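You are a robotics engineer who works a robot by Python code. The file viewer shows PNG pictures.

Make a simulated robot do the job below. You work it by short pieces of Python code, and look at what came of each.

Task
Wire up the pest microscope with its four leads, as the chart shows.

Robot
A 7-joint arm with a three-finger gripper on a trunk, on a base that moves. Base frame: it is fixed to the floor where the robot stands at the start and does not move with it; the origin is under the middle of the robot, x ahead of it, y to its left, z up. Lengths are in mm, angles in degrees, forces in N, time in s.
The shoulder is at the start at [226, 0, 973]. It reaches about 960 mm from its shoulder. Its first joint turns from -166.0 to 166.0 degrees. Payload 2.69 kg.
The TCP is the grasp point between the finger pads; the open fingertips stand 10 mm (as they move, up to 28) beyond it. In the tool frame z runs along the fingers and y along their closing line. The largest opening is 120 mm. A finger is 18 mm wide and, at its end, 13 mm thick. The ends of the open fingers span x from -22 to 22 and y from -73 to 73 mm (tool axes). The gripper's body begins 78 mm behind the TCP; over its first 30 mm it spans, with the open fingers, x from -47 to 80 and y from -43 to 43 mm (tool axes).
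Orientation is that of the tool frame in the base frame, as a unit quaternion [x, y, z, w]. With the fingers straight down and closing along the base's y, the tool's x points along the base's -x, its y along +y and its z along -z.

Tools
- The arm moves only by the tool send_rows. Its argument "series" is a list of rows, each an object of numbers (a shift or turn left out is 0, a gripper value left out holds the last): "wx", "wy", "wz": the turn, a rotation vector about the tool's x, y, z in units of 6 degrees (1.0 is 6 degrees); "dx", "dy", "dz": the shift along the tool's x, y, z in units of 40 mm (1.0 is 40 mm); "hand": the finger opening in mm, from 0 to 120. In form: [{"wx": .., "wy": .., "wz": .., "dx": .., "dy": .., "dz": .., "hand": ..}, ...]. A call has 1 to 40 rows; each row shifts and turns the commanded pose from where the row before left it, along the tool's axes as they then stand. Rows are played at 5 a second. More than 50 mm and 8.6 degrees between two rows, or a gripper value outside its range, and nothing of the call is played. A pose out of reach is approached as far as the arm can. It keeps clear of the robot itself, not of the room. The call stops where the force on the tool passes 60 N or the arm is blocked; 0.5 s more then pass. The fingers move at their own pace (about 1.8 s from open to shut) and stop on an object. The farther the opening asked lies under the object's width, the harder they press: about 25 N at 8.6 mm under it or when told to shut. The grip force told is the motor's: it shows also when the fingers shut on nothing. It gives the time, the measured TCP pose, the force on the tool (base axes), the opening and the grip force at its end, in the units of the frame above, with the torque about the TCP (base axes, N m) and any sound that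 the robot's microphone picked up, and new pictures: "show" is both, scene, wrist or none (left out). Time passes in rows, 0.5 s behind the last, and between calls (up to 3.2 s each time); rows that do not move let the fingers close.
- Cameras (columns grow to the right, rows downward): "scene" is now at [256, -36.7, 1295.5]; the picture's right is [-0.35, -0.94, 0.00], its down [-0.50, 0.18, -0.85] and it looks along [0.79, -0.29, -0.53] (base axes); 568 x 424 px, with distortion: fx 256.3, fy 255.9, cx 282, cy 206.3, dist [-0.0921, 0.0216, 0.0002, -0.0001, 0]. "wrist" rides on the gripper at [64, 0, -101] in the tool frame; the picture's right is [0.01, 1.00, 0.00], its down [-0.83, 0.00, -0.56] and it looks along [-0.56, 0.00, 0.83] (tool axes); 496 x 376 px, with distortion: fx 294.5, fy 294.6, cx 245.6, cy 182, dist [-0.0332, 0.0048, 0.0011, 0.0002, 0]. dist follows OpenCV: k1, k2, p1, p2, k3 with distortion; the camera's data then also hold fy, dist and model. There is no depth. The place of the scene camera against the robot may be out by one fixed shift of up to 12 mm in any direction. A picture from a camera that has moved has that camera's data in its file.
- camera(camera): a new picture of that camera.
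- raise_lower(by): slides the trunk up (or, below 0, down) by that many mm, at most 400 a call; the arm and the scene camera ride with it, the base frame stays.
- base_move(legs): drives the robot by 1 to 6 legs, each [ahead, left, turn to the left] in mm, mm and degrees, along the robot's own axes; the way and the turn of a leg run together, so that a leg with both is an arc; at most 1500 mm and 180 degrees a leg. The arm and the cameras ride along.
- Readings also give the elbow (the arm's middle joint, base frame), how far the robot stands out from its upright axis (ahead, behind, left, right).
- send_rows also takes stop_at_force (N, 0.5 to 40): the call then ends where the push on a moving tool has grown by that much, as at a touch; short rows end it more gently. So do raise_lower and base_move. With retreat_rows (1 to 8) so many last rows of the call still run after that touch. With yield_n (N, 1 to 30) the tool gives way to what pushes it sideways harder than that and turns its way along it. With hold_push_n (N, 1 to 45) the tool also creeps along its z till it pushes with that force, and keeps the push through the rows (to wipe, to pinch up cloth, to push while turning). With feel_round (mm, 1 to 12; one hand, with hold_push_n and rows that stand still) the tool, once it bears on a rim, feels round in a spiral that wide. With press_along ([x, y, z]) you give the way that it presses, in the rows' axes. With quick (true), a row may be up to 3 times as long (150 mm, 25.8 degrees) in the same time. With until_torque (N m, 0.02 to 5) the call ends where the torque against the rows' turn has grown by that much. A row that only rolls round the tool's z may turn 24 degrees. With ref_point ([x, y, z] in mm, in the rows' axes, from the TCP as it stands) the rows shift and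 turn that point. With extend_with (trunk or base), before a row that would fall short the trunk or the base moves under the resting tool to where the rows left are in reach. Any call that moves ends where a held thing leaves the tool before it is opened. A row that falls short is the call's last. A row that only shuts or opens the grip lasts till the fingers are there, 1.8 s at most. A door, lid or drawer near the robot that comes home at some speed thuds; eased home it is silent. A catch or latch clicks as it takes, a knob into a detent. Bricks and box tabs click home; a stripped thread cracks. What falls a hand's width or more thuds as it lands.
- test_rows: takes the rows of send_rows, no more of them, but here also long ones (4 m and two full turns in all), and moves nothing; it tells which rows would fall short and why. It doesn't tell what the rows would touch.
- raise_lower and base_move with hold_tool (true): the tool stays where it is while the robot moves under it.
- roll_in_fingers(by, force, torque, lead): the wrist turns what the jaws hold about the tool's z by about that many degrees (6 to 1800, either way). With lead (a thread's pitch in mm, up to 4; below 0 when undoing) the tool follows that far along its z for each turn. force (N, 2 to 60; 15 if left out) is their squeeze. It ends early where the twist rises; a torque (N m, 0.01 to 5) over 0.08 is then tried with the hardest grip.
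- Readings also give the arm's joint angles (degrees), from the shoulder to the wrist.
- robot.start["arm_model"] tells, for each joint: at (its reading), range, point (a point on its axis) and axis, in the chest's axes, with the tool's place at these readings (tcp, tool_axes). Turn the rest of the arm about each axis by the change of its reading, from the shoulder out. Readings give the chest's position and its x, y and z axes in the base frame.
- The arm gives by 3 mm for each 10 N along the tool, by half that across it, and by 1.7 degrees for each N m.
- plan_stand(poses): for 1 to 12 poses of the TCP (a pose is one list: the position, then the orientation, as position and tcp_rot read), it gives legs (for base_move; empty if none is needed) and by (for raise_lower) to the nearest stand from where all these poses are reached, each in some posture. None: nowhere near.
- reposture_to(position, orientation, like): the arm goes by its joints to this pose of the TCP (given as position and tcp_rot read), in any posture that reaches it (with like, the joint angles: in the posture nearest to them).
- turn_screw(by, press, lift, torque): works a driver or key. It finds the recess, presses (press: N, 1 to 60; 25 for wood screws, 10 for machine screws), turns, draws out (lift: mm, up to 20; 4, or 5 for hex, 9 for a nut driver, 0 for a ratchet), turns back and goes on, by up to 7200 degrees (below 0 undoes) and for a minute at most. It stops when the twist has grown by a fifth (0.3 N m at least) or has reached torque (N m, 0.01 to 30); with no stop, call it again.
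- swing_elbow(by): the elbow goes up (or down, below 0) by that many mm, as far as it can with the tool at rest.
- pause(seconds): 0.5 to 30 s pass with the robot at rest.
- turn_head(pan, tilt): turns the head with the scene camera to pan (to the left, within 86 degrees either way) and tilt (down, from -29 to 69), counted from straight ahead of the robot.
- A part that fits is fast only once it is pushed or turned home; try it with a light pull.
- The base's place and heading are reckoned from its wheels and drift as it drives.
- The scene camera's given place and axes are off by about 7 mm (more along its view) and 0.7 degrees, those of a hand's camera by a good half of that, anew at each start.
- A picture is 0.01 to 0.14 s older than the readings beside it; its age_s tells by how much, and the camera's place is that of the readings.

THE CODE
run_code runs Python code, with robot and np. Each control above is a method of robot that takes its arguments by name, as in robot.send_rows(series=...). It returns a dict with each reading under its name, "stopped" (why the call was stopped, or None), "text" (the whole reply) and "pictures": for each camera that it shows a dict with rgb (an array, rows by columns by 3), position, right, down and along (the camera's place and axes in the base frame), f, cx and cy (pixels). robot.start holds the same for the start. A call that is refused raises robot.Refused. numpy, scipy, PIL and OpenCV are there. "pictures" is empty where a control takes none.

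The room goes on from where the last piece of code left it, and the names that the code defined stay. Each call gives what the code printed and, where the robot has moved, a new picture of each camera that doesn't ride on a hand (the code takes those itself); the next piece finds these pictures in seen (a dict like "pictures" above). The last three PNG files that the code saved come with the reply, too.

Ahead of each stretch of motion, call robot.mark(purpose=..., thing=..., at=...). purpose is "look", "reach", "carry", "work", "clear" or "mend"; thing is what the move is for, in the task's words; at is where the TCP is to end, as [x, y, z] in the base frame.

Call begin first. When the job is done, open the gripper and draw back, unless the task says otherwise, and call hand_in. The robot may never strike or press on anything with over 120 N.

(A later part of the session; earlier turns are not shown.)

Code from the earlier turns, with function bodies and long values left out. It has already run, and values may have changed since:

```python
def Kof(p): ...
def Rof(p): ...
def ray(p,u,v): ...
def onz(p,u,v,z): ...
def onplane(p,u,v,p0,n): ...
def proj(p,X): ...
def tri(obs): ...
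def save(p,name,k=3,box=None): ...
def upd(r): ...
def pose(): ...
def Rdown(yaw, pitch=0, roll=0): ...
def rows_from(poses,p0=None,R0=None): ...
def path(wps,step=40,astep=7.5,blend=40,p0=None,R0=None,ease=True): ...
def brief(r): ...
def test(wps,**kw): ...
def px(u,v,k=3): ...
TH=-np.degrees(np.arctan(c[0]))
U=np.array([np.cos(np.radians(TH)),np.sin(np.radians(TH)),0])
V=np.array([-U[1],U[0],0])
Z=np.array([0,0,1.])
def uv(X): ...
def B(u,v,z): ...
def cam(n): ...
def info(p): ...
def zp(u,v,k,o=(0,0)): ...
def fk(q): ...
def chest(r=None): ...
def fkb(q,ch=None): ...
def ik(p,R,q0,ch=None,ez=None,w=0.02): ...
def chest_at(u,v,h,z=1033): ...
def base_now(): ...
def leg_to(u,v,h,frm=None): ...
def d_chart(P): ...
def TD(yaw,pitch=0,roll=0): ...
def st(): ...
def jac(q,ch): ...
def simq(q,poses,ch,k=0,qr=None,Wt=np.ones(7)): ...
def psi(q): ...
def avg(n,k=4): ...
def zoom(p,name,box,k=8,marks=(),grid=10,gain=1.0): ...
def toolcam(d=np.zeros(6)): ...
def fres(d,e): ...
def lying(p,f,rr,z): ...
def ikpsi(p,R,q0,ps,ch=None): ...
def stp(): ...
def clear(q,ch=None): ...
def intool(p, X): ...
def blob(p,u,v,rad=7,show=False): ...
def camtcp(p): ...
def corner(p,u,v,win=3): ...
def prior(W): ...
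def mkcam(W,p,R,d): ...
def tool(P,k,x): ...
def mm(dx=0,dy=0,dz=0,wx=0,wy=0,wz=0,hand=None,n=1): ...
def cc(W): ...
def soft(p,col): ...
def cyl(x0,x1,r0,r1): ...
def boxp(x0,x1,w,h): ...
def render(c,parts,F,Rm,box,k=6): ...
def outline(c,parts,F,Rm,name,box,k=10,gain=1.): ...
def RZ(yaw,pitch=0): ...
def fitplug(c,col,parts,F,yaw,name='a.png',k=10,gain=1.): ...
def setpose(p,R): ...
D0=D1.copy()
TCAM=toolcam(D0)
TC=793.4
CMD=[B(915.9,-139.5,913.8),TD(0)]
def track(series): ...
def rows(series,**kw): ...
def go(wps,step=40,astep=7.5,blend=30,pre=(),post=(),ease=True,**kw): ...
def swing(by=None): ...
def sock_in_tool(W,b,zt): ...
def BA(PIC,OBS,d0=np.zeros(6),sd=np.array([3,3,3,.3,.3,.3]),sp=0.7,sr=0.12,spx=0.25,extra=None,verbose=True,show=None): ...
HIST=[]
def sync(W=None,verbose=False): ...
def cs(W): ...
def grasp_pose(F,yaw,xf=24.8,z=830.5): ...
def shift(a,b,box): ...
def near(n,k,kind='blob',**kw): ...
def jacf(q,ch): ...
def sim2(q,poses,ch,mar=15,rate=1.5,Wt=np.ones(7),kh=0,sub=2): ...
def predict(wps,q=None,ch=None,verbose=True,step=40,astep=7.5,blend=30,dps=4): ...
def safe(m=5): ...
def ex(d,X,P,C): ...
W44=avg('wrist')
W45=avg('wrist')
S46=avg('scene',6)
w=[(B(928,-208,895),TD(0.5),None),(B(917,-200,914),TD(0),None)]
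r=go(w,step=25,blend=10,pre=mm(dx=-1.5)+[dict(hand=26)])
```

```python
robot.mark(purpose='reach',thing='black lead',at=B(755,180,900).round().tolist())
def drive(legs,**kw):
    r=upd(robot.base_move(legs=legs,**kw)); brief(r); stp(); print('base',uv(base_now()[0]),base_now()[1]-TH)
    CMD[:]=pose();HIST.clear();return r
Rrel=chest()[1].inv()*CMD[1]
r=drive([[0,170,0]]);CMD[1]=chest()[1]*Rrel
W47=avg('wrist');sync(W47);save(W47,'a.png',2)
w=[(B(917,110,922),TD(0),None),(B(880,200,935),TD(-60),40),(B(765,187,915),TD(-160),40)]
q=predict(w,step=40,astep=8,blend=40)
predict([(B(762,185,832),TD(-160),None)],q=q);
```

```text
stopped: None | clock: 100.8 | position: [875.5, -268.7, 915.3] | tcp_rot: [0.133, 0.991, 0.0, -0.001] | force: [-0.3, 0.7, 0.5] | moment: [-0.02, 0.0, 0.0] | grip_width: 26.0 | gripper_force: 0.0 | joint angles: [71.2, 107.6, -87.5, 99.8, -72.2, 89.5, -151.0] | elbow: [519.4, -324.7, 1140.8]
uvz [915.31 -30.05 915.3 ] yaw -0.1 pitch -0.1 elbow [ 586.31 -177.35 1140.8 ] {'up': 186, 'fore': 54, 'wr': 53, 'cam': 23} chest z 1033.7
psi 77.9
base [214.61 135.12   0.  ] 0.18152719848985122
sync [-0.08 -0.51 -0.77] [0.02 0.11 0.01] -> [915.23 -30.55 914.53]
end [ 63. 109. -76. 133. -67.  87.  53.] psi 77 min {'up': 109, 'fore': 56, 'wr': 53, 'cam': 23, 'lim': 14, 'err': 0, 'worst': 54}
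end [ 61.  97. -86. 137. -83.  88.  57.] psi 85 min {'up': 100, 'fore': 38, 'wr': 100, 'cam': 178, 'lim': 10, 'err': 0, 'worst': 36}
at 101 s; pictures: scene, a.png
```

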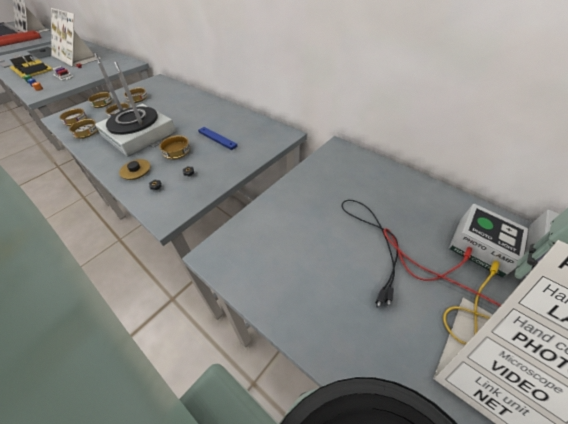

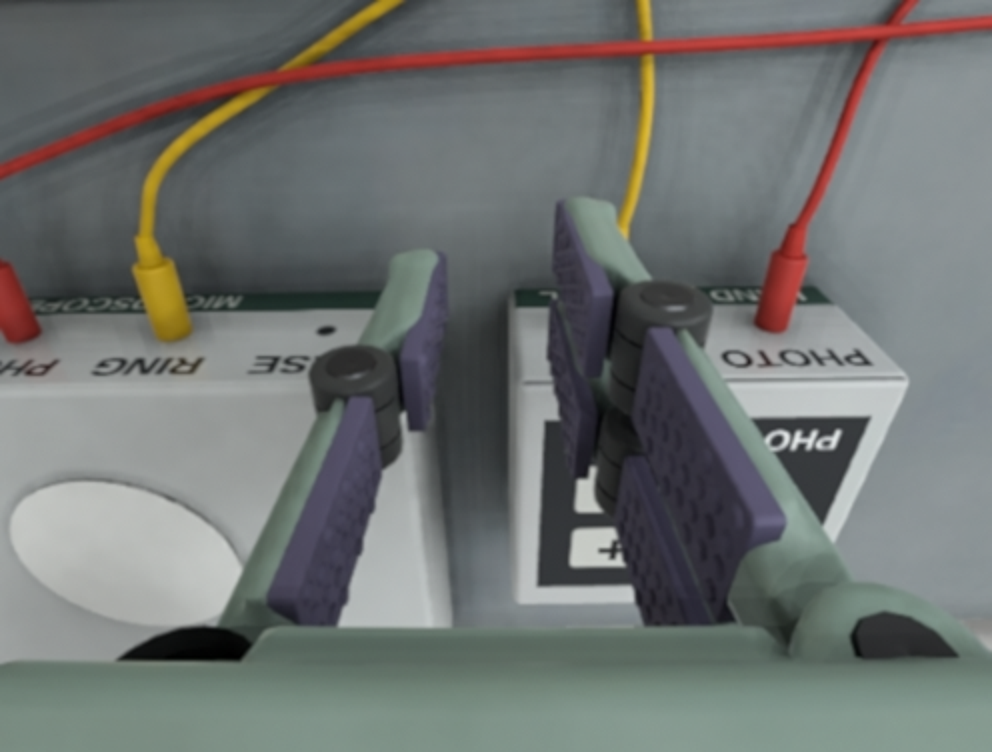

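```python
S47=avg('scene',6)
w=[(B(917,110,922),TD(0),None),(B(880,200,935),TD(-60),50),(B(765,185,885),TD(-160),50)]
q=predict(w,step=40,astep=8,blend=40)
if safe(12):
    r=go(w,step=40,astep=8,blend=40)
    W48=avg('wrist',8);sync(W48);save(W48,'a.png',2);zoom(W48,'b.png',(190,70,310,200),8,gain=1.6)
zoom(S47,'c.png',(360,270,410,320),16,gain=1.6)
```

```text
end [ 62. 108. -81. 135. -71.  84.  53.] psi 77 min {'up': 110, 'fore': 56, 'wr': 53, 'cam': 23, 'lim': 12, 'err': 0, 'worst': 54}
stopped: None | clock: 106.4 | position: [787.1, -21.1, 885.5] | tcp_rot: [0.999, 0.041, 0.001, 0.0] | force: [0.2, -0.4, -1.1] | moment: [-0.01, -0.05, -0.01] | grip_width: 49.8 | gripper_force: 0.1 | joint angles: [62.5, 107.8, -80.5, 135.0, -70.8, 83.9, 53.2] | elbow: [566.8, -309.2, 1147.6]
  > joints allow a turn about the tool's z of: [120.0, -230.0]
uvz [765.16 185.76 885.5 ] yaw -160.1 pitch -0.1 elbow [ 627.99 -149.98 1147.6 ] {'up': 148, 'fore': 76, 'wr': 101, 'cam': 180} chest z 1032.2
psi 76.7
cmd [765. 185. 885.] diff [0.16 0.76 0.5 ] [ 0.   -0.11 -0.12]
sync [0.48 0.32 0.23] [ 0.01 -0.04 -0.07] -> [765.48 185.32 885.23]
at 106 s; pictures: scene, a.png, b.png, c.png
```

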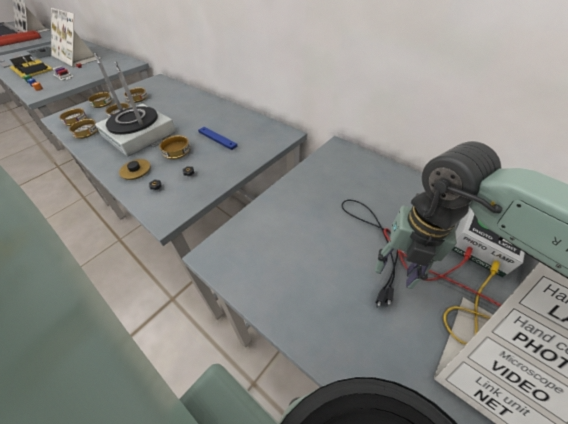

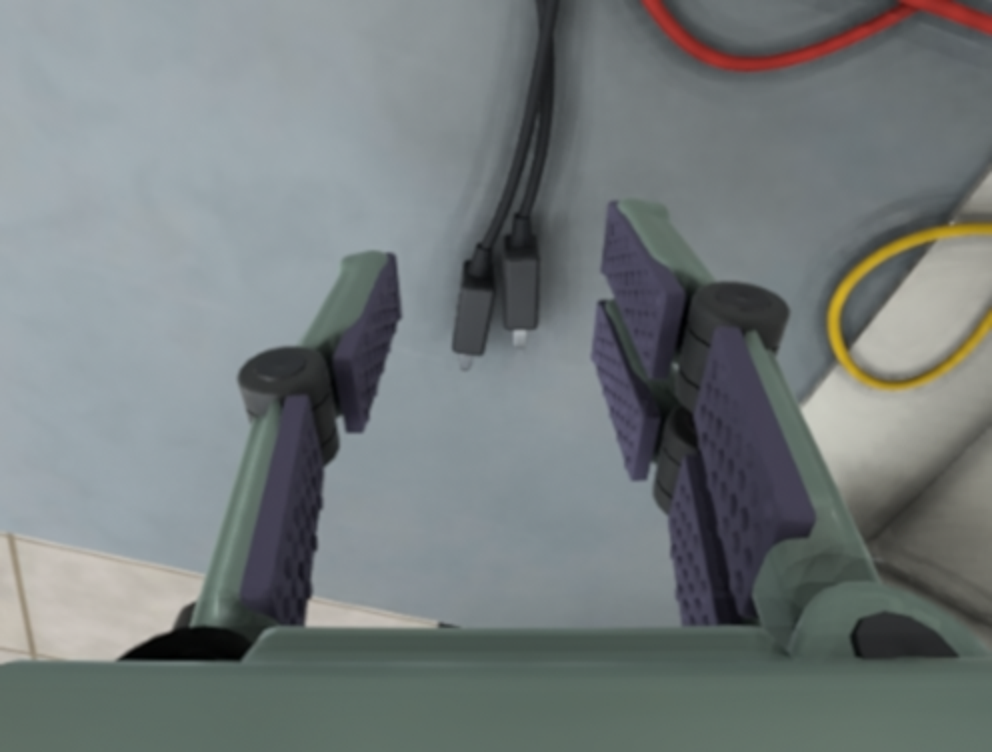

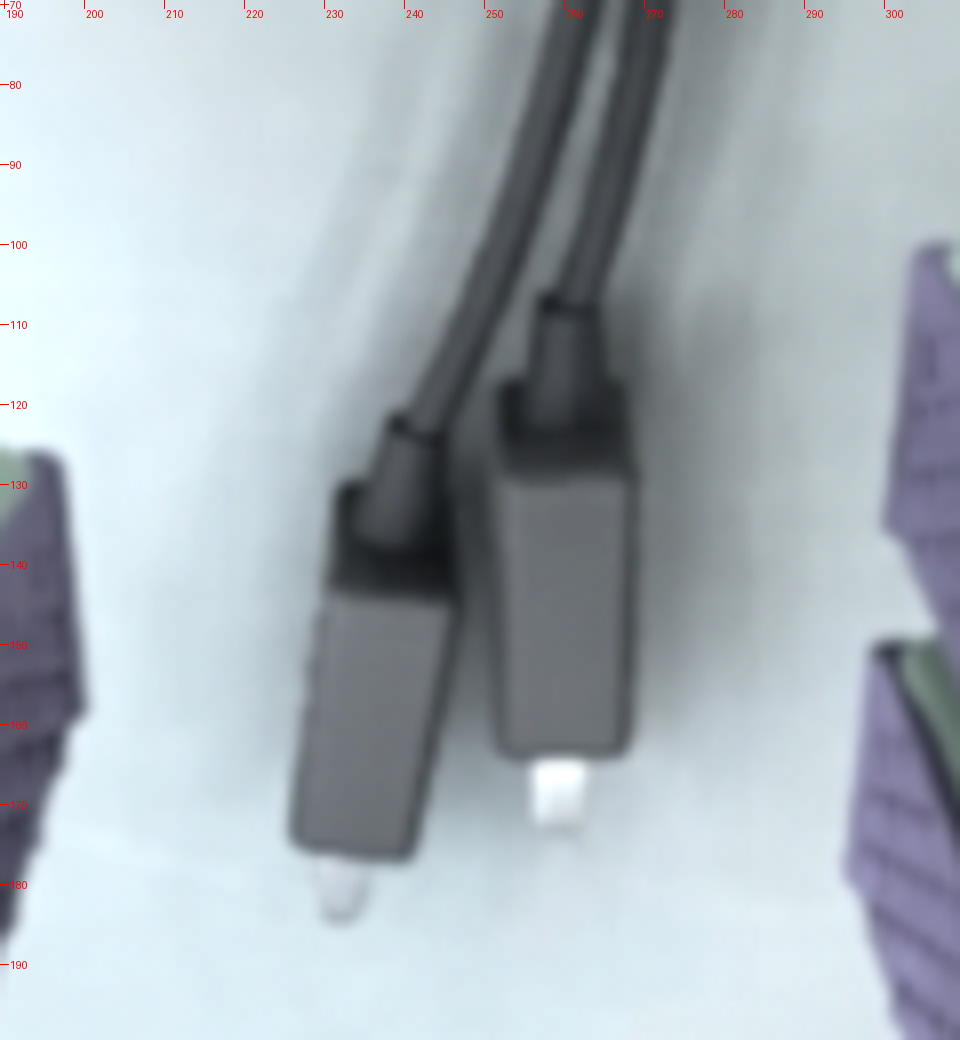

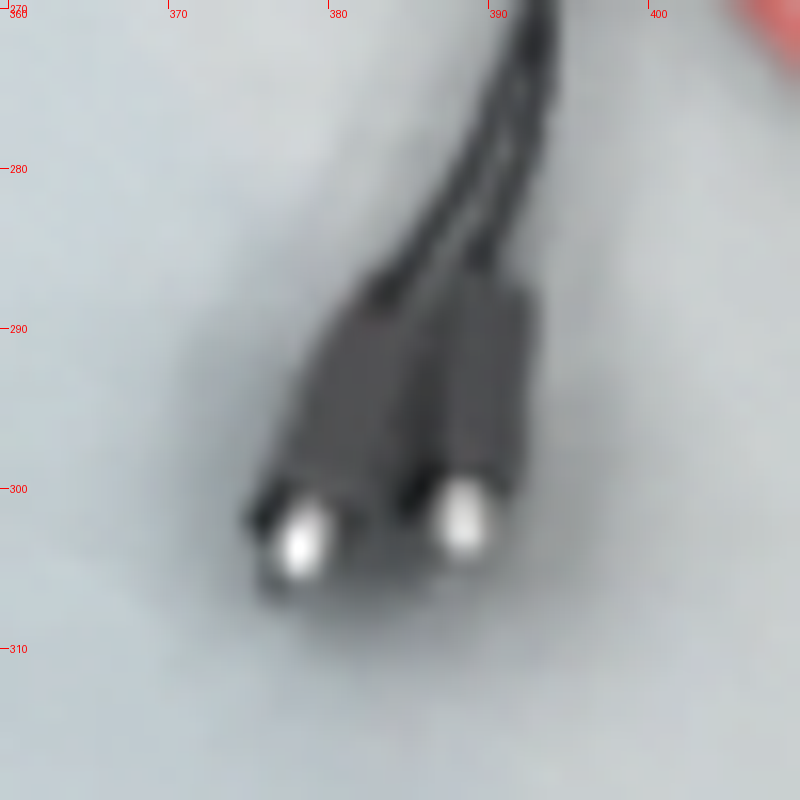

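```python
c=cs(W48)
for n,bs in dict(A=[(230.7,143.7),(246.3,144.5),(225.7,175.5),(241,177)],B=[(252,129.3),(268.7,128.7),(251.8,163.8),(268,163.7)]).items():
    P_=np.array([onz(c,*b,814.4) for b in bs]);print(n,uv(P_)[:,:2].tolist(),'w',np.linalg.norm(P_[0]-P_[1]),'len',np.linalg.norm(P_[:2].mean(0)-P_[2:].mean(0)))
    globals()['P'+n]=P_
for b,t in [((231.7,130),PA[0]),((252,117.5),PB[0]),((267.3,117.3),PB[1])]:
    print([ (z,np.linalg.norm((onz(c,*b,TC)-onz(c,*proj(c,t)[0],z))[:2]).round(1)) for z in (811,812.5,814,815.5,817)])
dA=PA[2:].mean(0)-PA[:2].mean(0);dB=PB[2:].mean(0)-PB[:2].mean(0)
print(np.degrees(np.arctan2(dA@V,dA@U)),np.degrees(np.arctan2(dB@V,dB@U)),uv(PA.mean(0)),uv(PB.mean(0)))
print(uv(onz(c,259.3,172.3,811)),uv(onz(c,259.8,163.7,814.4)))
```

```text
A [[744.5816198696165, 189.8399294236292], [747.4876949136373, 180.16890798888406], [720.3135742440783, 185.39146479073332], [722.767899728374, 175.0359429217096]] w 10.098214087291916 len 24.958026476475567
B [[758.6492356994906, 180.44449140180478], [762.6171595380589, 170.74858129023895], [735.215246459947, 171.728977723076], [739.0250464557322, 161.49594870546838]] w 10.476406467880238 len 25.170958363427037
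[(811, np.float64(2.0)), (812.5, np.float64(1.3)), (814, np.float64(0.6)), (815.5, np.float64(0.3)), (817, np.float64(1.0))]
[(811, np.float64(1.1)), (812.5, np.float64(0.6)), (814, np.float64(0.5)), (815.5, np.float64(1.0)), (817, np.float64(1.6))]
[(811, np.float64(0.8)), (812.5, np.float64(0.4)), (814, np.float64(0.6)), (815.5, np.float64(1.3)), (817, np.float64(1.9))]
-168.9333434259732 -159.08870406002495 [733.79 182.61 814.4 ] [748.88 171.1  814.4 ]
[728.76 163.61 811.  ] [737.13 166.69 814.4 ]
at 106 s; pictures: none, as the robot has not moved
```

```python
robot.mark(purpose='work',thing='black plugs: tip them flat',at=B(742,177,849).round().tolist())
Cm=(PA.mean(0)+PB.mean(0))/2
Rt=TD(-164);pt=Cm-Rt.apply([-1.5,-0.3,0]);pt[2]=854
r=go([(pt,Rt,13)],step=14)
W49=avg('wrist');sync(W49);zoom(W49,'a.png',(190,90,310,220),7,gain=1.6)
r=rows(mm(dz=7,n=7),stop_at_force=2.5)
W50=avg('wrist');zoom(W50,'b.png',(190,90,310,220),7,gain=1.6)
```

```text
stopped: None | clock: 107.7 | position: [762.4, -25.0, 855.5] | tcp_rot: [1.0, 0.007, 0.0, 0.0] | force: [-0.6, 0.0, 0.1] | moment: [-0.02, 0.0, 0.02] | grip_width: 12.9 | gripper_force: 0.1 | joint angles: [65.2, 106.8, -84.3, 140.3, -75.0, 80.7, 58.8] | elbow: [554.0, -314.7, 1140.6]
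  > joints allow a turn about the tool's z of: [120.0, -230.0]
uvz [742.34 175.53 855.5 ] yaw -164.0 pitch 0.0 elbow [ 617.08 -158.64 1140.6 ] {'up': 155, 'fore': 74, 'wr': 91, 'cam': 164} chest z 1032.3
psi 75.9
cmd [742.86 176.98 854.  ] diff [-0.52 -1.45  1.5 ] [ 0.    0.   -0.02]
sync [ 0.18 -0.88  0.72] [-0.    0.    0.02] -> [743.04 176.1  854.72]
stopped: stopped in row 7: the force on the tool changed by as much as was asked; the commanded pose now lies on the row's line, as far along as the tool got | clock: 109.8 | position: [761.6, -23.8, 848.5] | tcp_rot: [1.0, 0.007, 0.0, 0.001] | force: [0.6, 0.2, 1.2] | moment: [0.0, 0.0, 0.04] | grip_width: 12.9 | gripper_force: 0.0 | joint angles: [64.9, 106.5, -85.4, 140.6, -76.0, 80.2, 59.3] | elbow: [557.5, -311.4, 1138.6]
  > joints allow a turn about the tool's z of: [110.0, -230.0]
uvz [741.25 176.48 848.5 ] yaw -164.0 pitch 0.0 elbow [ 619.59 -154.54 1138.6 ] {'up': 152, 'fore': 72, 'wr': 92, 'cam': 166} chest z 1032.2
psi 75.8
CMD reset
cmd [741.25 176.48 848.5 ] diff [0. 0. 0.] [0. 0. 0.]
at 110 s; pictures: scene, a.png, b.png
```

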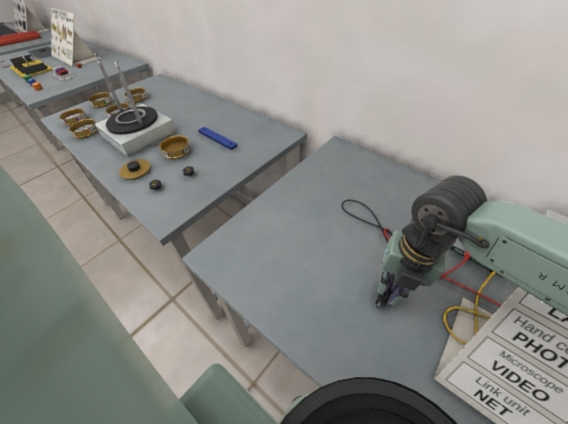

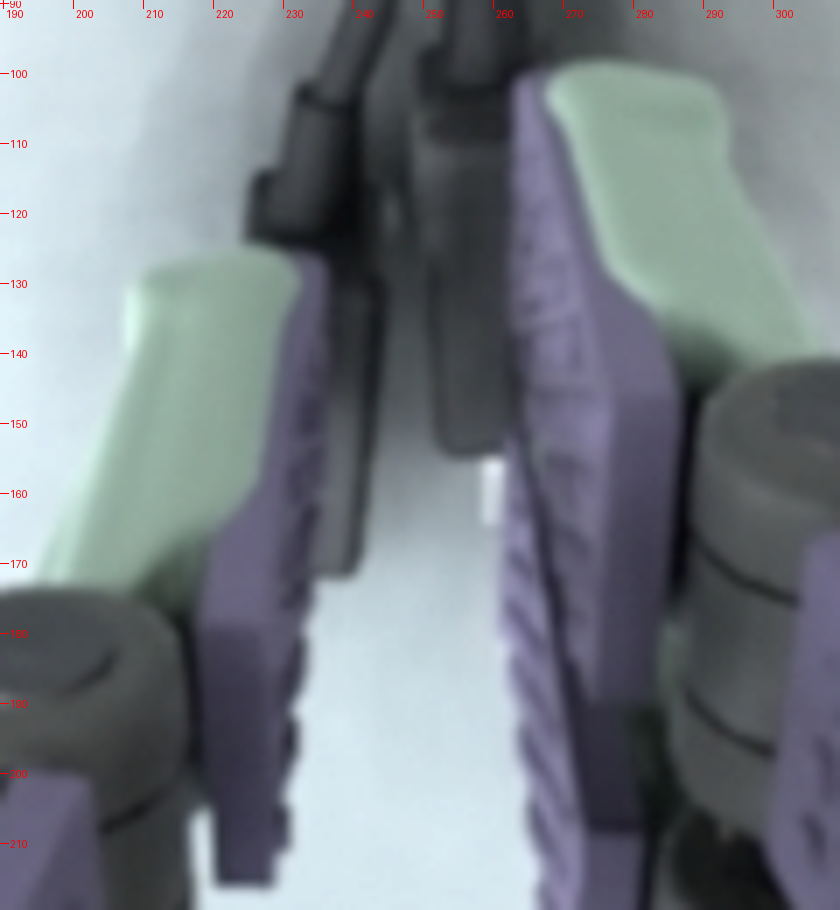

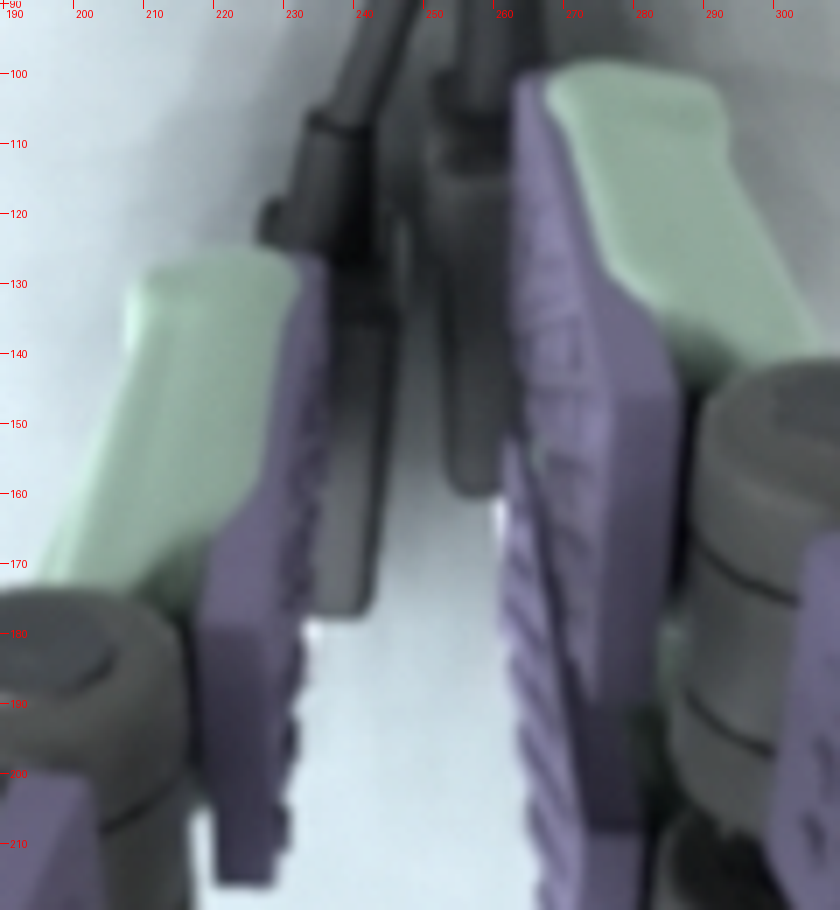

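```python
r=rows(mm(dz=1.0)+[dict(hand=h) for h in (18,24,30,36,43,50,58,66)]+[{}])
W51=avg('wrist',6);zoom(W51,'a.png',(150,70,350,220),6,gain=1.5);save(W51,'b.png',2)
```

```text
stopped: None | clock: 113.4 | position: [761.2, -23.4, 846.8] | tcp_rot: [1.0, 0.007, 0.0, -0.001] | force: [-0.2, -0.1, 0.0] | moment: [0.01, 0.02, 0.02] | grip_width: 66.1 | gripper_force: 0.0 | joint angles: [65.0, 106.4, -85.6, 140.7, -76.1, 80.1, 59.1] | elbow: [556.1, -314.7, 1134.8]
  > mean force: [0.15, -0.03, 2.18]
  > joints allow a turn about the tool's z of: [110.0, -230.0]
uvz [740.76 176.76 846.8 ] yaw -164.0 pitch -0.0 elbow [ 619.11 -158.09 1134.8 ] {'up': 152, 'fore': 71, 'wr': 92, 'cam': 166} chest z 1032.3
psi 75.8
cmd [741.25 176.47 847.5 ] diff [-0.49  0.28 -0.7 ] [0.23 0.   0.  ]
at 113 s; pictures: scene, a.png, b.png
```

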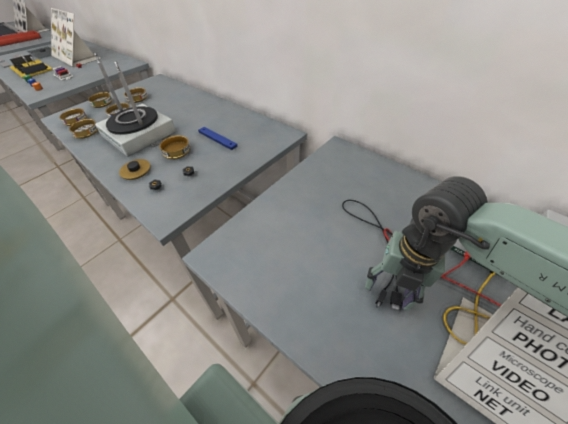

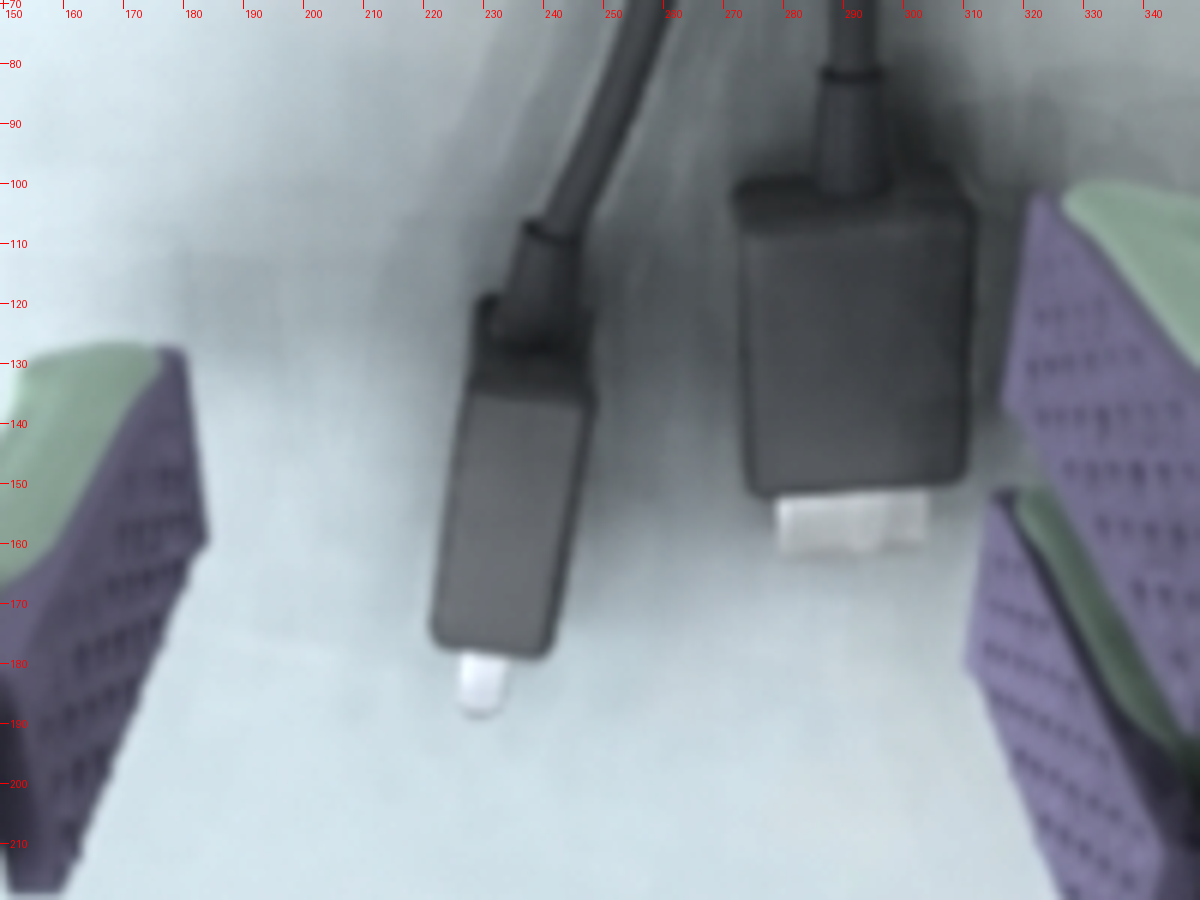

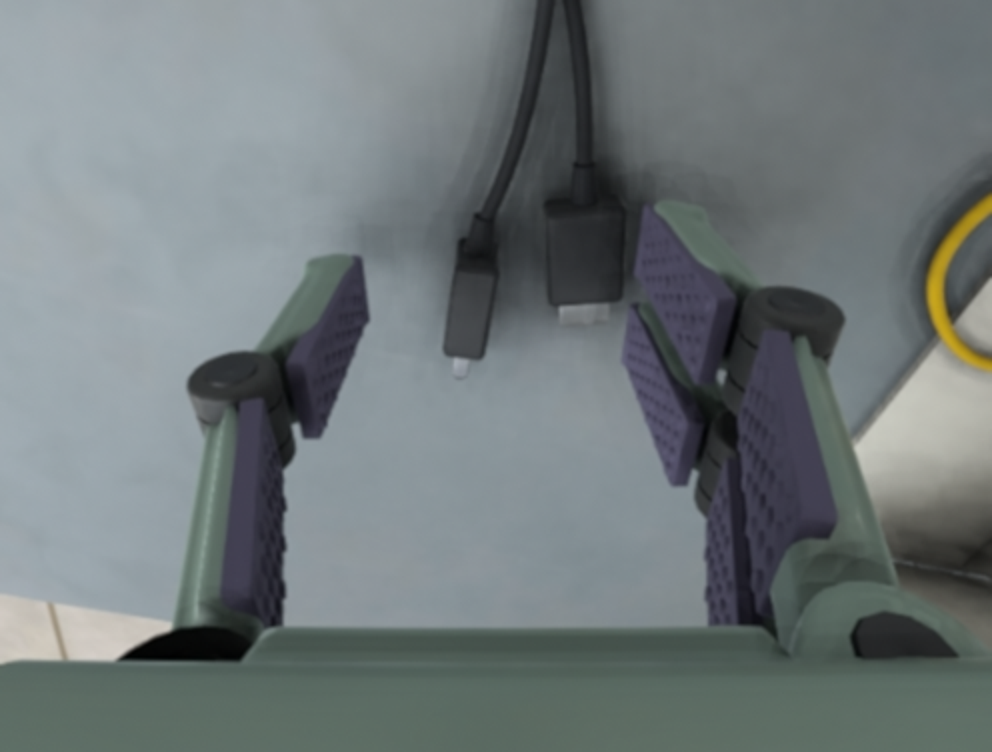

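```python
sync(W51);c=cs(W51)
PA=np.array([onz(c,*b,813.5) for b in [(227.5,135),(248.5,136),(221.3,177),(241,179.5)]])
dA=PA[2:].mean(0)-PA[:2].mean(0);yA=np.degrees(np.arctan2(dA@V,dA@U));print(uv(PA),yA,np.linalg.norm(dA),np.linalg.norm(PA[0]-PA[1]))
PB=np.array([onz(c,*b,804) for b in [(272,108),(312,106),(274.3,152.5),(310.5,149.5)]]);print(uv(PB),np.linalg.norm(PB[0]-PB[1]),np.linalg.norm(PB[0]-PB[2]))
Rt=TD(yA);piv=PA[2]  # front end of the outer edge
pt=piv-Rt.apply([-23.5,20+1.0-0.3,0]);pt[2]=846
print(uv(pt),uv(CMD[0]))
r=go([(pt,Rt,40)],step=6)
W52=avg('wrist',6);zoom(W52,'a.png',(170,70,370,220),6,gain=1.5)
```

```text
sync [ 0.36 -0.14 -0.1 ] [ 0.05 -0.03  0.03] -> [741.62 176.34 847.4 ]
[[743.35 188.07 813.5 ]
 [745.71 177.86 813.5 ]
 [718.29 185.22 813.5 ]
 [719.68 174.47 813.5 ]] -173.0400934266758 25.737897284020594 10.486841344152717
[[759.67 169.46 804.  ]
 [766.32 150.37 804.  ]
 [735.94 159.99 804.  ]
 [743.25 141.43 804.  ]] 20.209030179223717 25.54722265108155
[739.1  208.62 846.  ] [741.62 176.34 847.4 ]
stopped: None | clock: 115.2 | position: [770.1, 7.9, 845.5] | tcp_rot: [0.998, -0.069, 0.0, 0.0] | force: [-0.5, -0.5, -0.1] | moment: [0.03, 0.03, 0.0] | grip_width: 40.1 | gripper_force: 0.1 | joint angles: [58.6, 108.3, -86.8, 140.1, -75.7, 78.2, 73.5] | elbow: [589.2, -299.5, 1145.8]
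  > joints allow a turn about the tool's z of: [100.0, -250.0]
uvz [741.16 209.3  845.5 ] yaw -172.7 pitch 0.0 elbow [ 647.07 -134.75 1145.8 ] {'up': 131, 'fore': 73, 'wr': 124, 'cam': 182} chest z 1032.3
psi 73.7
cmd [739.1  208.62 846.  ] diff [ 2.05  0.68 -0.5 ] [-0.    0.    0.31]
at 115 s; pictures: scene, a.png
```

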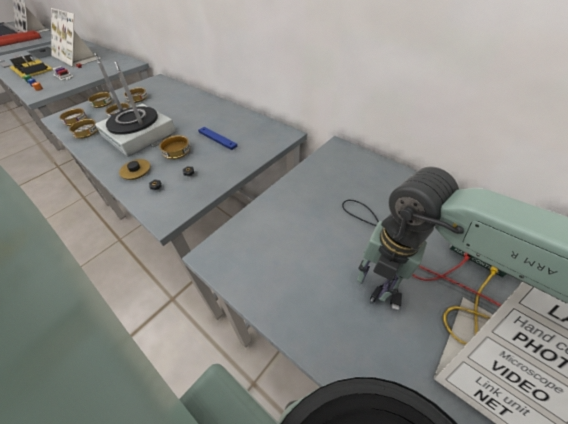

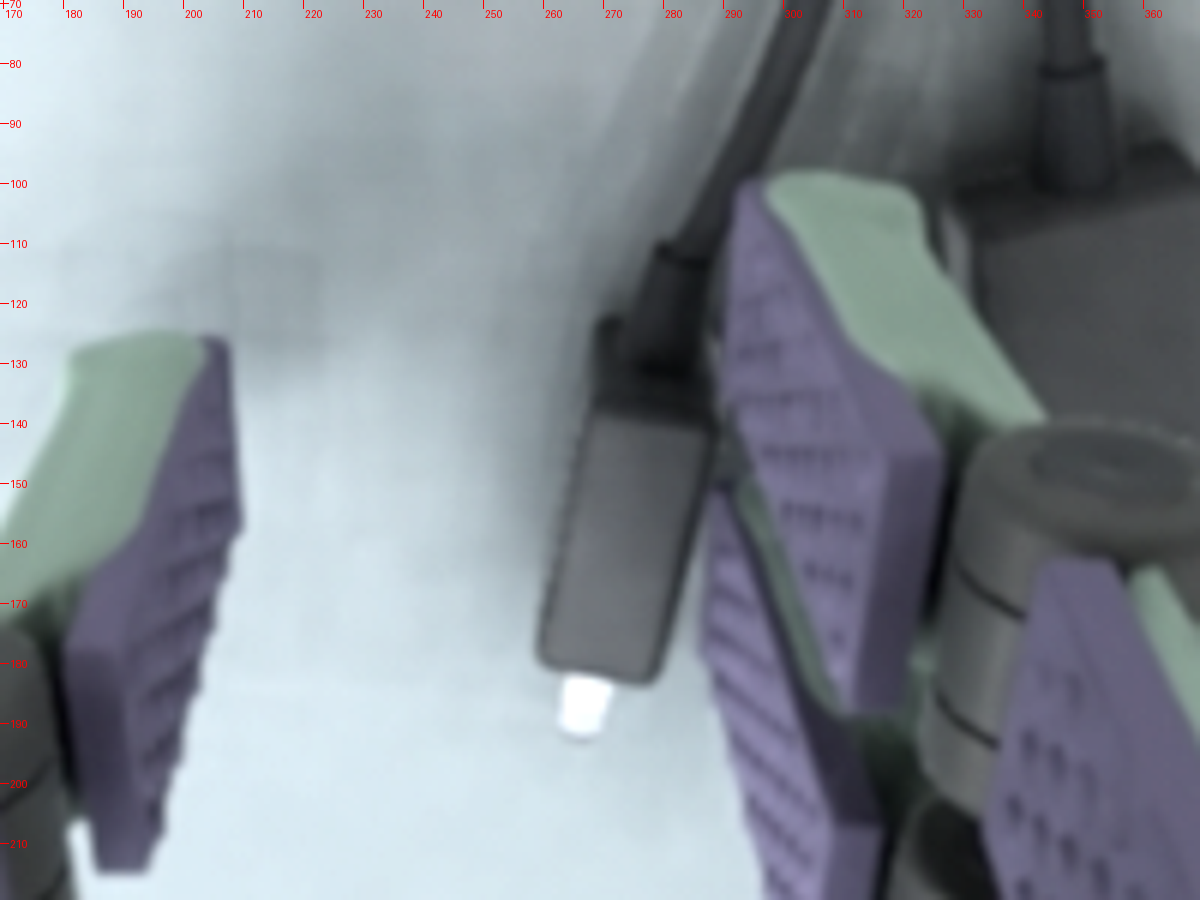

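```python
sync(W52);c=cs(W52)
PA=np.array([onz(c,*b,813.5) for b in [(267.5,138.3),(289,140),(258.7,180.5),(278.5,184)]])
dA=PA[2:].mean(0)-PA[:2].mean(0);yA=np.degrees(np.arctan2(dA@V,dA@U));print(uv(PA),yA)
robot.mark(purpose='mend',thing='black plug: tip it flat',at=B(732,200,848).round().tolist())
Rt=TD(yA);edge=(PA[0]+PA[2])/2
pt=edge-Rt.apply([-1,-20-0.3-4,0]);pt[2]=850.5
up=CMD[0]+CMD[1].apply([0,-3,-7.5])
r=go([(up,None,None),(np.r_[pt[:2],853],Rt,None),(pt,Rt,None)],step=10,blend=3,ease=False)
W53=avg('wrist',4);sync(W53);zoom(W53,'a.png',(160,90,320,220),6,gain=1.5)
```

```text
sync [ 0.37 -0.02 -0.16] [-0.05  0.01  0.07] -> [739.48 208.6  845.84]
[[744.39 200.06 813.5 ]
 [744.81 189.27 813.5 ]
 [719.04 200.67 813.5 ]
 [718.1  189.57 813.5 ]] 178.9904071786063
stopped: None | clock: 116.6 | position: [753.1, -22.3, 851.5] | tcp_rot: [0.99, -0.141, 0.002, -0.001] | force: [0.0, -0.5, 0.3] | moment: [0.02, 0.02, 0.01] | grip_width: 40.1 | gripper_force: 0.0 | joint angles: [66.2, 108.7, -85.1, 142.3, -74.6, 78.1, 76.4] | elbow: [546.8, -314.0, 1152.4]
  > joints allow a turn about the tool's z of: [100.0, -250.0]
uvz [732.66 175.7  851.5 ] yaw 179.0 pitch -0.2 elbow [ 609.95 -159.85 1152.4 ] {'up': 166, 'fore': 82, 'wr': 91, 'cam': 135} chest z 1032.3
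psi 73.6
cmd [732.29 176.05 850.5 ] diff [ 0.37 -0.35  1.  ] [ 0.08 -0.24 -0.02]
sync [ 0.01 -0.37  0.28] [ 0.02 -0.06  0.02] -> [732.29 175.68 850.78]
at 117 s; pictures: scene, a.png
```

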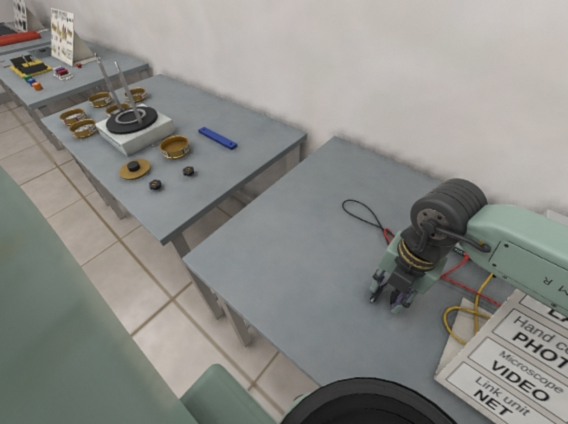

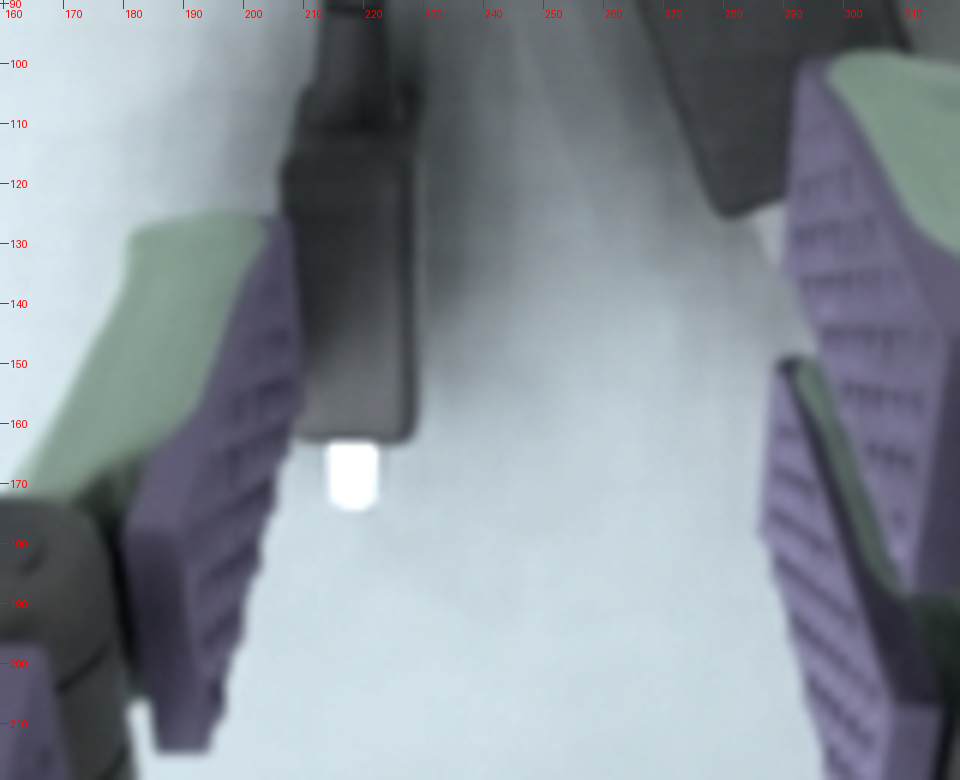

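```python
r=rows(mm(dy=3.2)+mm(dz=6,n=6),stop_at_force=2.5)
W54=avg('wrist',4);zoom(W54,'a.png',(160,90,320,220),6,gain=1.5)
```

```text
stopped: stopped in row 5: the force on the tool changed by as much as was asked; the commanded pose now lies on the row's line, as far along as the tool got | clock: 118.2 | position: [751.4, -25.0, 848.9] | tcp_rot: [0.99, -0.14, 0.002, -0.001] | force: [0.4, 0.3, -0.3] | moment: [0.01, -0.02, 0.04] | grip_width: 40.1 | gripper_force: 0.1 | joint angles: [66.8, 108.6, -85.3, 142.4, -74.9, 78.0, 75.9] | elbow: [543.4, -313.8, 1152.6]
  > joints allow a turn about the tool's z of: [100.0, -250.0]
uvz [731.72 172.65 848.9 ] yaw 179.1 pitch -0.2 elbow [ 606.61 -160.54 1152.6 ] {'up': 168, 'fore': 82, 'wr': 88, 'cam': 133} chest z 1032.2
psi 73.7
CMD reset
cmd [731.72 172.65 848.9 ] diff [0. 0. 0.] [0. 0. 0.]
at 118 s; pictures: scene, a.png
```

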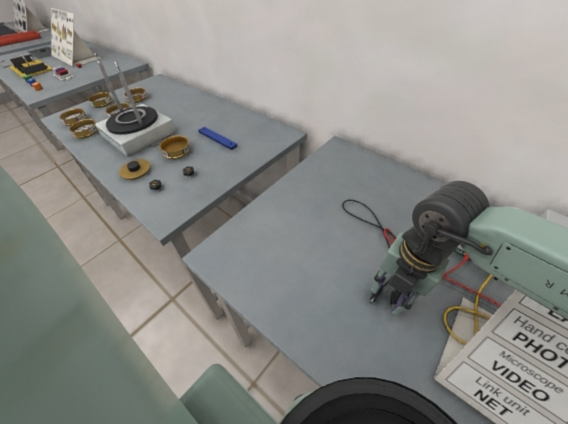

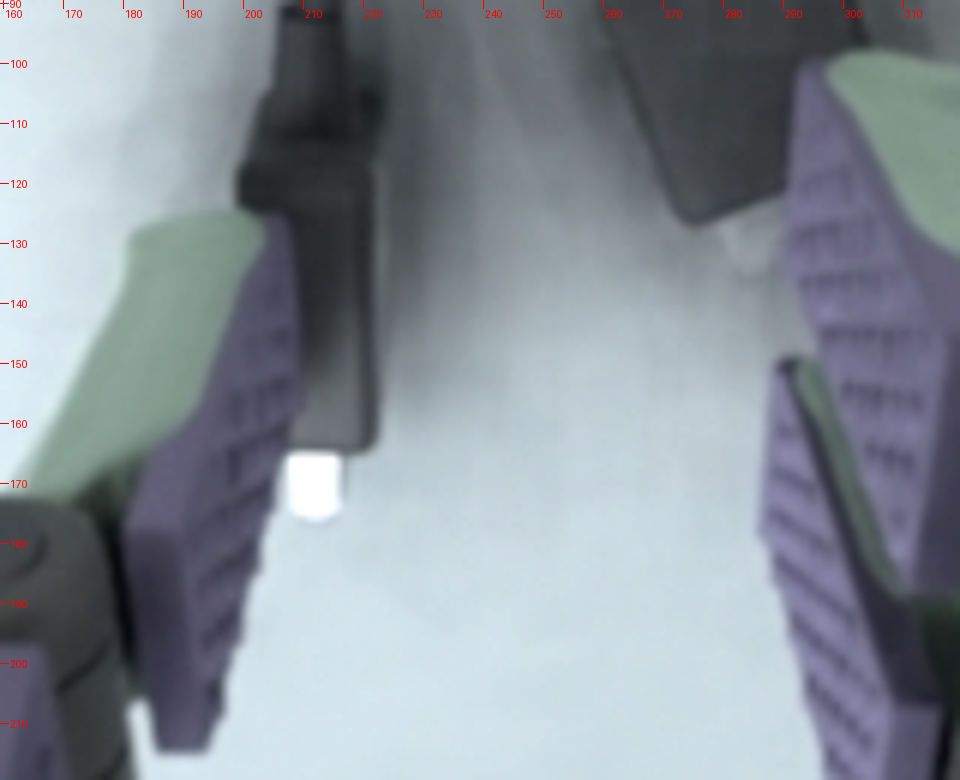

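```python
ser=mm(dz=1.5);z0=0
for s0,s1 in zip((0,3,6,9,12,15,18),(3,6,9,12,15,18,28)):
    z1=21-np.sqrt(21.4**2-(4-min(s1,18))**2);ser+=mm(dy=-(s1-s0),dz=z1-z0);z0=z1
r=rows(ser+[{}])
W55=avg('wrist',6);zoom(W55,'a.png',(170,70,370,220),6,gain=1.5)
```

```text
stopped: None | clock: 120.1 | position: [760.4, 2.6, 842.4] | tcp_rot: [0.99, -0.14, 0.002, 0.0] | force: [-0.1, 0.2, -0.7] | moment: [-0.01, 0.0, 0.02] | grip_width: 40.1 | gripper_force: 0.1 | joint angles: [60.5, 109.2, -87.1, 141.6, -75.7, 76.8, 81.0] | elbow: [580.6, -303.5, 1151.7]
  > joints allow a turn about the tool's z of: [90.0, -250.0]
uvz [733.18 201.64 842.4 ] yaw 179.1 pitch -0.2 elbow [ 639.82 -140.86 1151.7 ] {'up': 142, 'fore': 78, 'wr': 117, 'cam': 161} chest z 1032.2
psi 72.6
cmd [732.2  200.66 842.66] diff [ 0.99  0.98 -0.26] [-0.11  0.02 -0.  ]
at 120 s; pictures: scene, a.png
```

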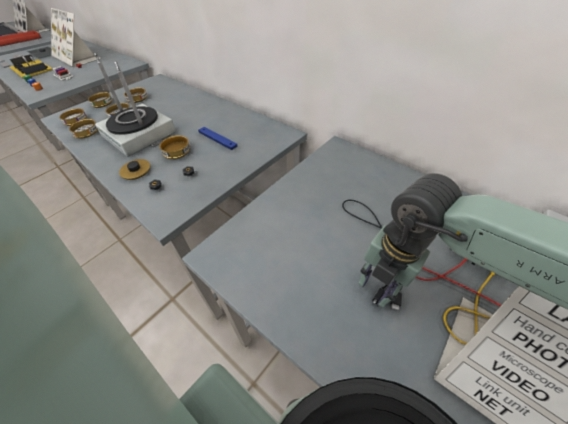

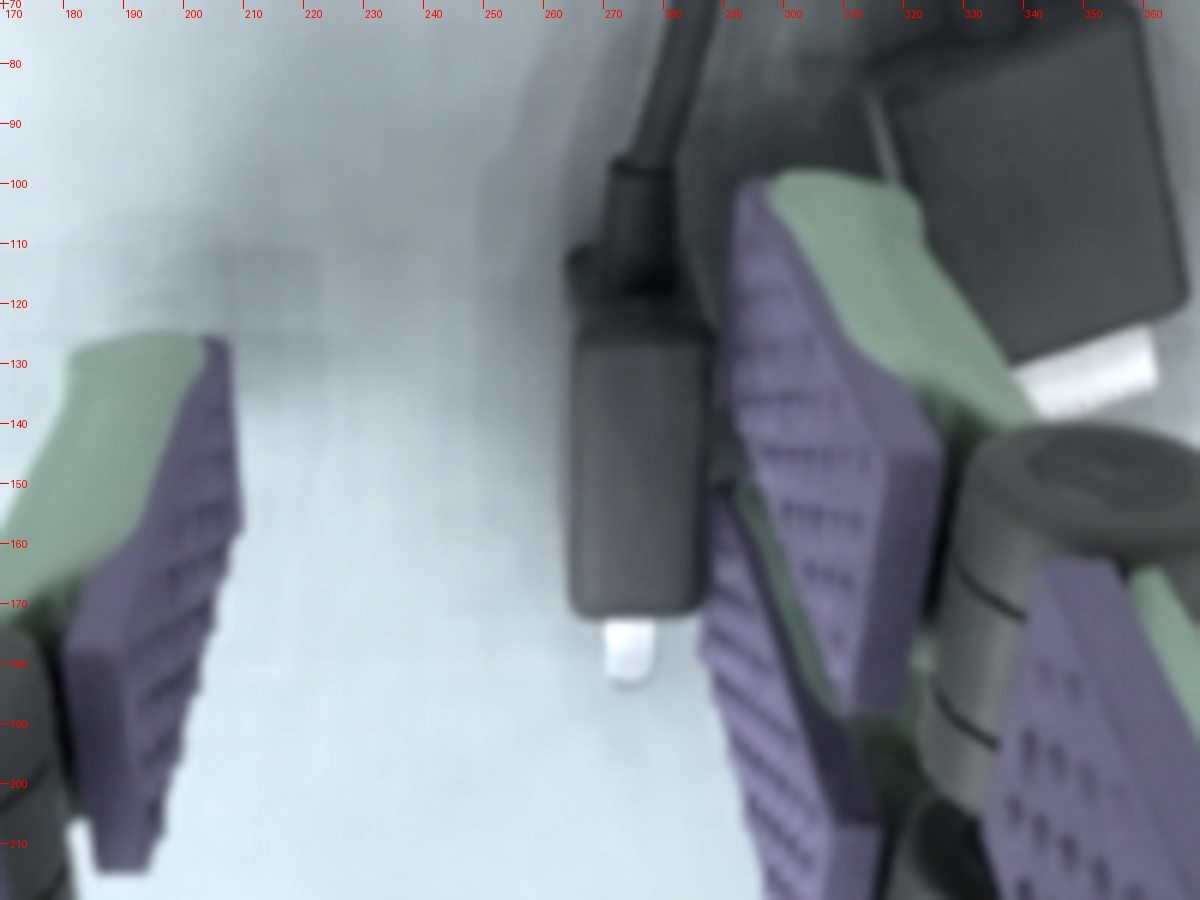

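```python
sync(W55)
c=mkcam(W51,*prior(W51),D0)
PB=np.array([onz(c,*b,804) for b in [(272,108),(312,106),(274.3,152.5),(310.5,149.5)]])
c=cs(W55);print(uv(PB),uv(onz(c,367.3,119.5,804)),uv(onz(c,338,130,804)))
dB=PB[2:].mean(0)-PB[:2].mean(0);yB=np.degrees(np.arctan2(dB@V,dB@U));FB=PB[2:].mean(0);print(yB)
pB,RB=grasp_pose(FB,yB,xf=24.5,z=830.3)
robot.mark(purpose='reach',thing='black lead, flat plug',at=pB.round().tolist())
w=[(CMD[0]+[0,0,13],None,None),(np.r_[pB[:2],856],RB,31),(np.r_[pB[:2],846],RB,31)]
predict(w,step=14,blend=5)
r=go(w,step=14,blend=5)
W56=avg('wrist',6);sync(W56);zoom(W56,'a.png',(170,70,330,220),6,gain=1.5)
```

```text
sync [ 0.24 -0.06  0.09] [-0.05  0.02 -0.01] -> [732.43 200.6  842.74]
[[760.25 169.43 804.  ]
 [766.92 150.4  804.  ]
 [736.59 159.96 804.  ]
 [743.91 141.46 804.  ]] [743.03 141.07 804.  ] [737.47 155.02 804.  ]
-158.4743109051913
end [ 64.  86. -79. 137. -85. 100.  52.] psi 97 min {'up': 83, 'fore': 31, 'wr': 74, 'cam': 158, 'lim': 6, 'err': 0, 'worst': 27}
stopped: None | clock: 122.0 | position: [777.4, -46.5, 845.3] | tcp_rot: [0.998, 0.056, -0.002, 0.0] | force: [0.2, -1.1, 0.3] | moment: [0.0, 0.01, 0.01] | grip_width: 31.5 | gripper_force: 0.1 | joint angles: [66.4, 105.2, -86.6, 137.1, -76.7, 81.3, 48.6] | elbow: [549.0, -319.6, 1130.1]
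  > joints allow a turn about the tool's z of: [130.0, -220.0]
uvz [762.45 158.71 845.3 ] yaw -158.4 pitch 0.2 elbow [ 613.54 -164.68 1130.1 ] {'up': 154, 'fore': 54, 'wr': 74, 'cam': 167} chest z 1032.3
psi 77.0
cmd [763.15 159.42 846.  ] diff [-0.7  -0.71 -0.7 ] [-0.01  0.23  0.08]
sync [ 0.01 -0.43 -0.11] [-0.    0.08  0.01] -> [763.16 158.99 845.89]
at 122 s; pictures: scene, a.png
```

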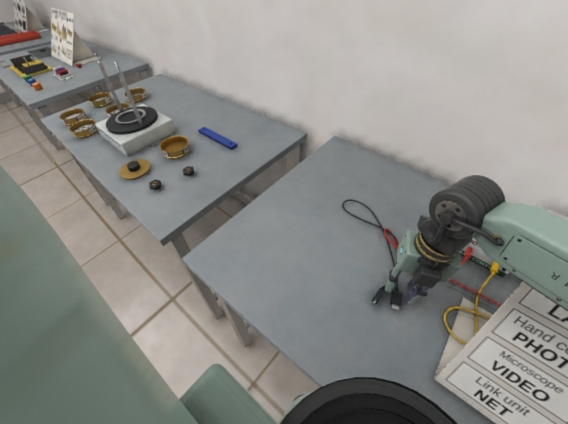

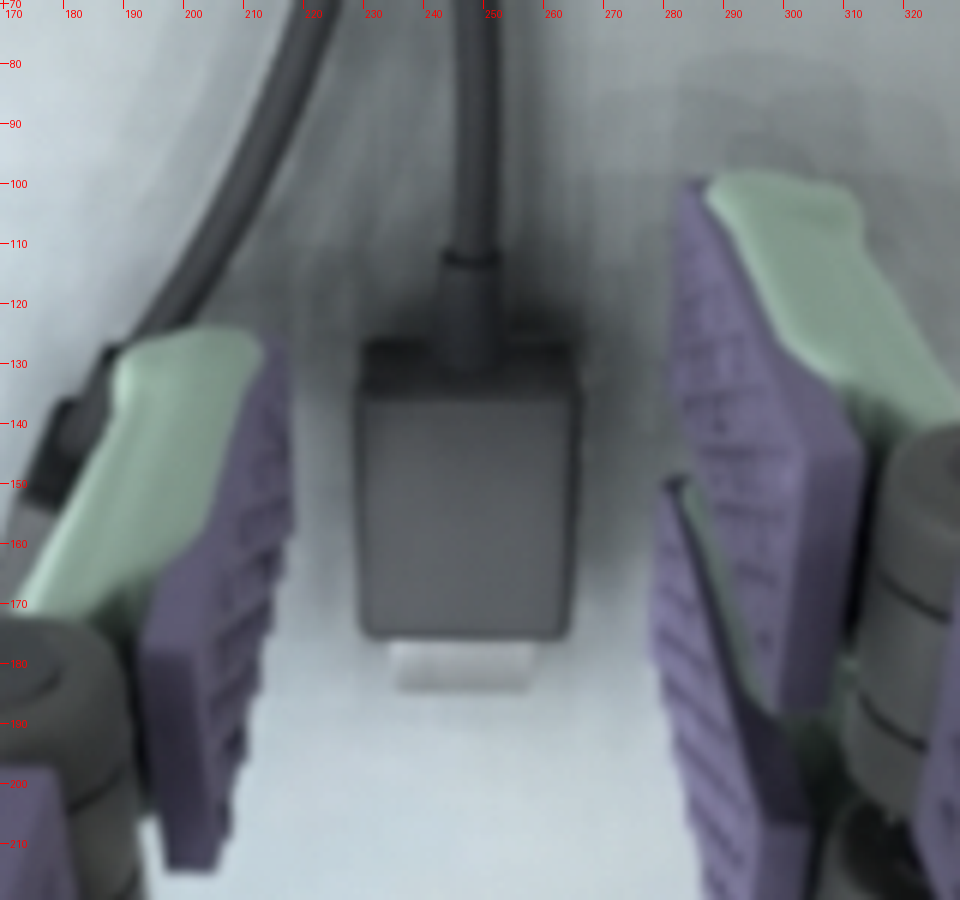

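```python
zt=CMD[0][2]-803.5
for b in [(190,128),(198,121),(208,105)]: print(onplane(TCAM,*b,[0,0,zt-1],Z))
P_=np.array([onplane(TCAM,*b,[0,0,CMD[0][2]-803.9],Z) for b in [(228.7,135),(266.3,135),(229.5,176.3),(264.5,176)]]);print(P_)
print(onplane(TCAM,235,184.5,[0,0,CMD[0][2]-801],Z),onplane(TCAM,258.5,184.5,[0,0,CMD[0][2]-801],Z))
```

```text
[  5.42 -30.69  41.39]
[  9.26 -26.19  41.39]
[ 17.67 -20.5   41.39]
[[  1.17 -10.73  41.99]
 [  1.19   9.14  41.99]
 [-24.73 -11.04  41.99]
 [-24.5    9.13  41.99]]
[-32.41  -8.09  44.89] [-32.39   5.99  44.89]
at 122 s; pictures: none, as the robot has not moved
```

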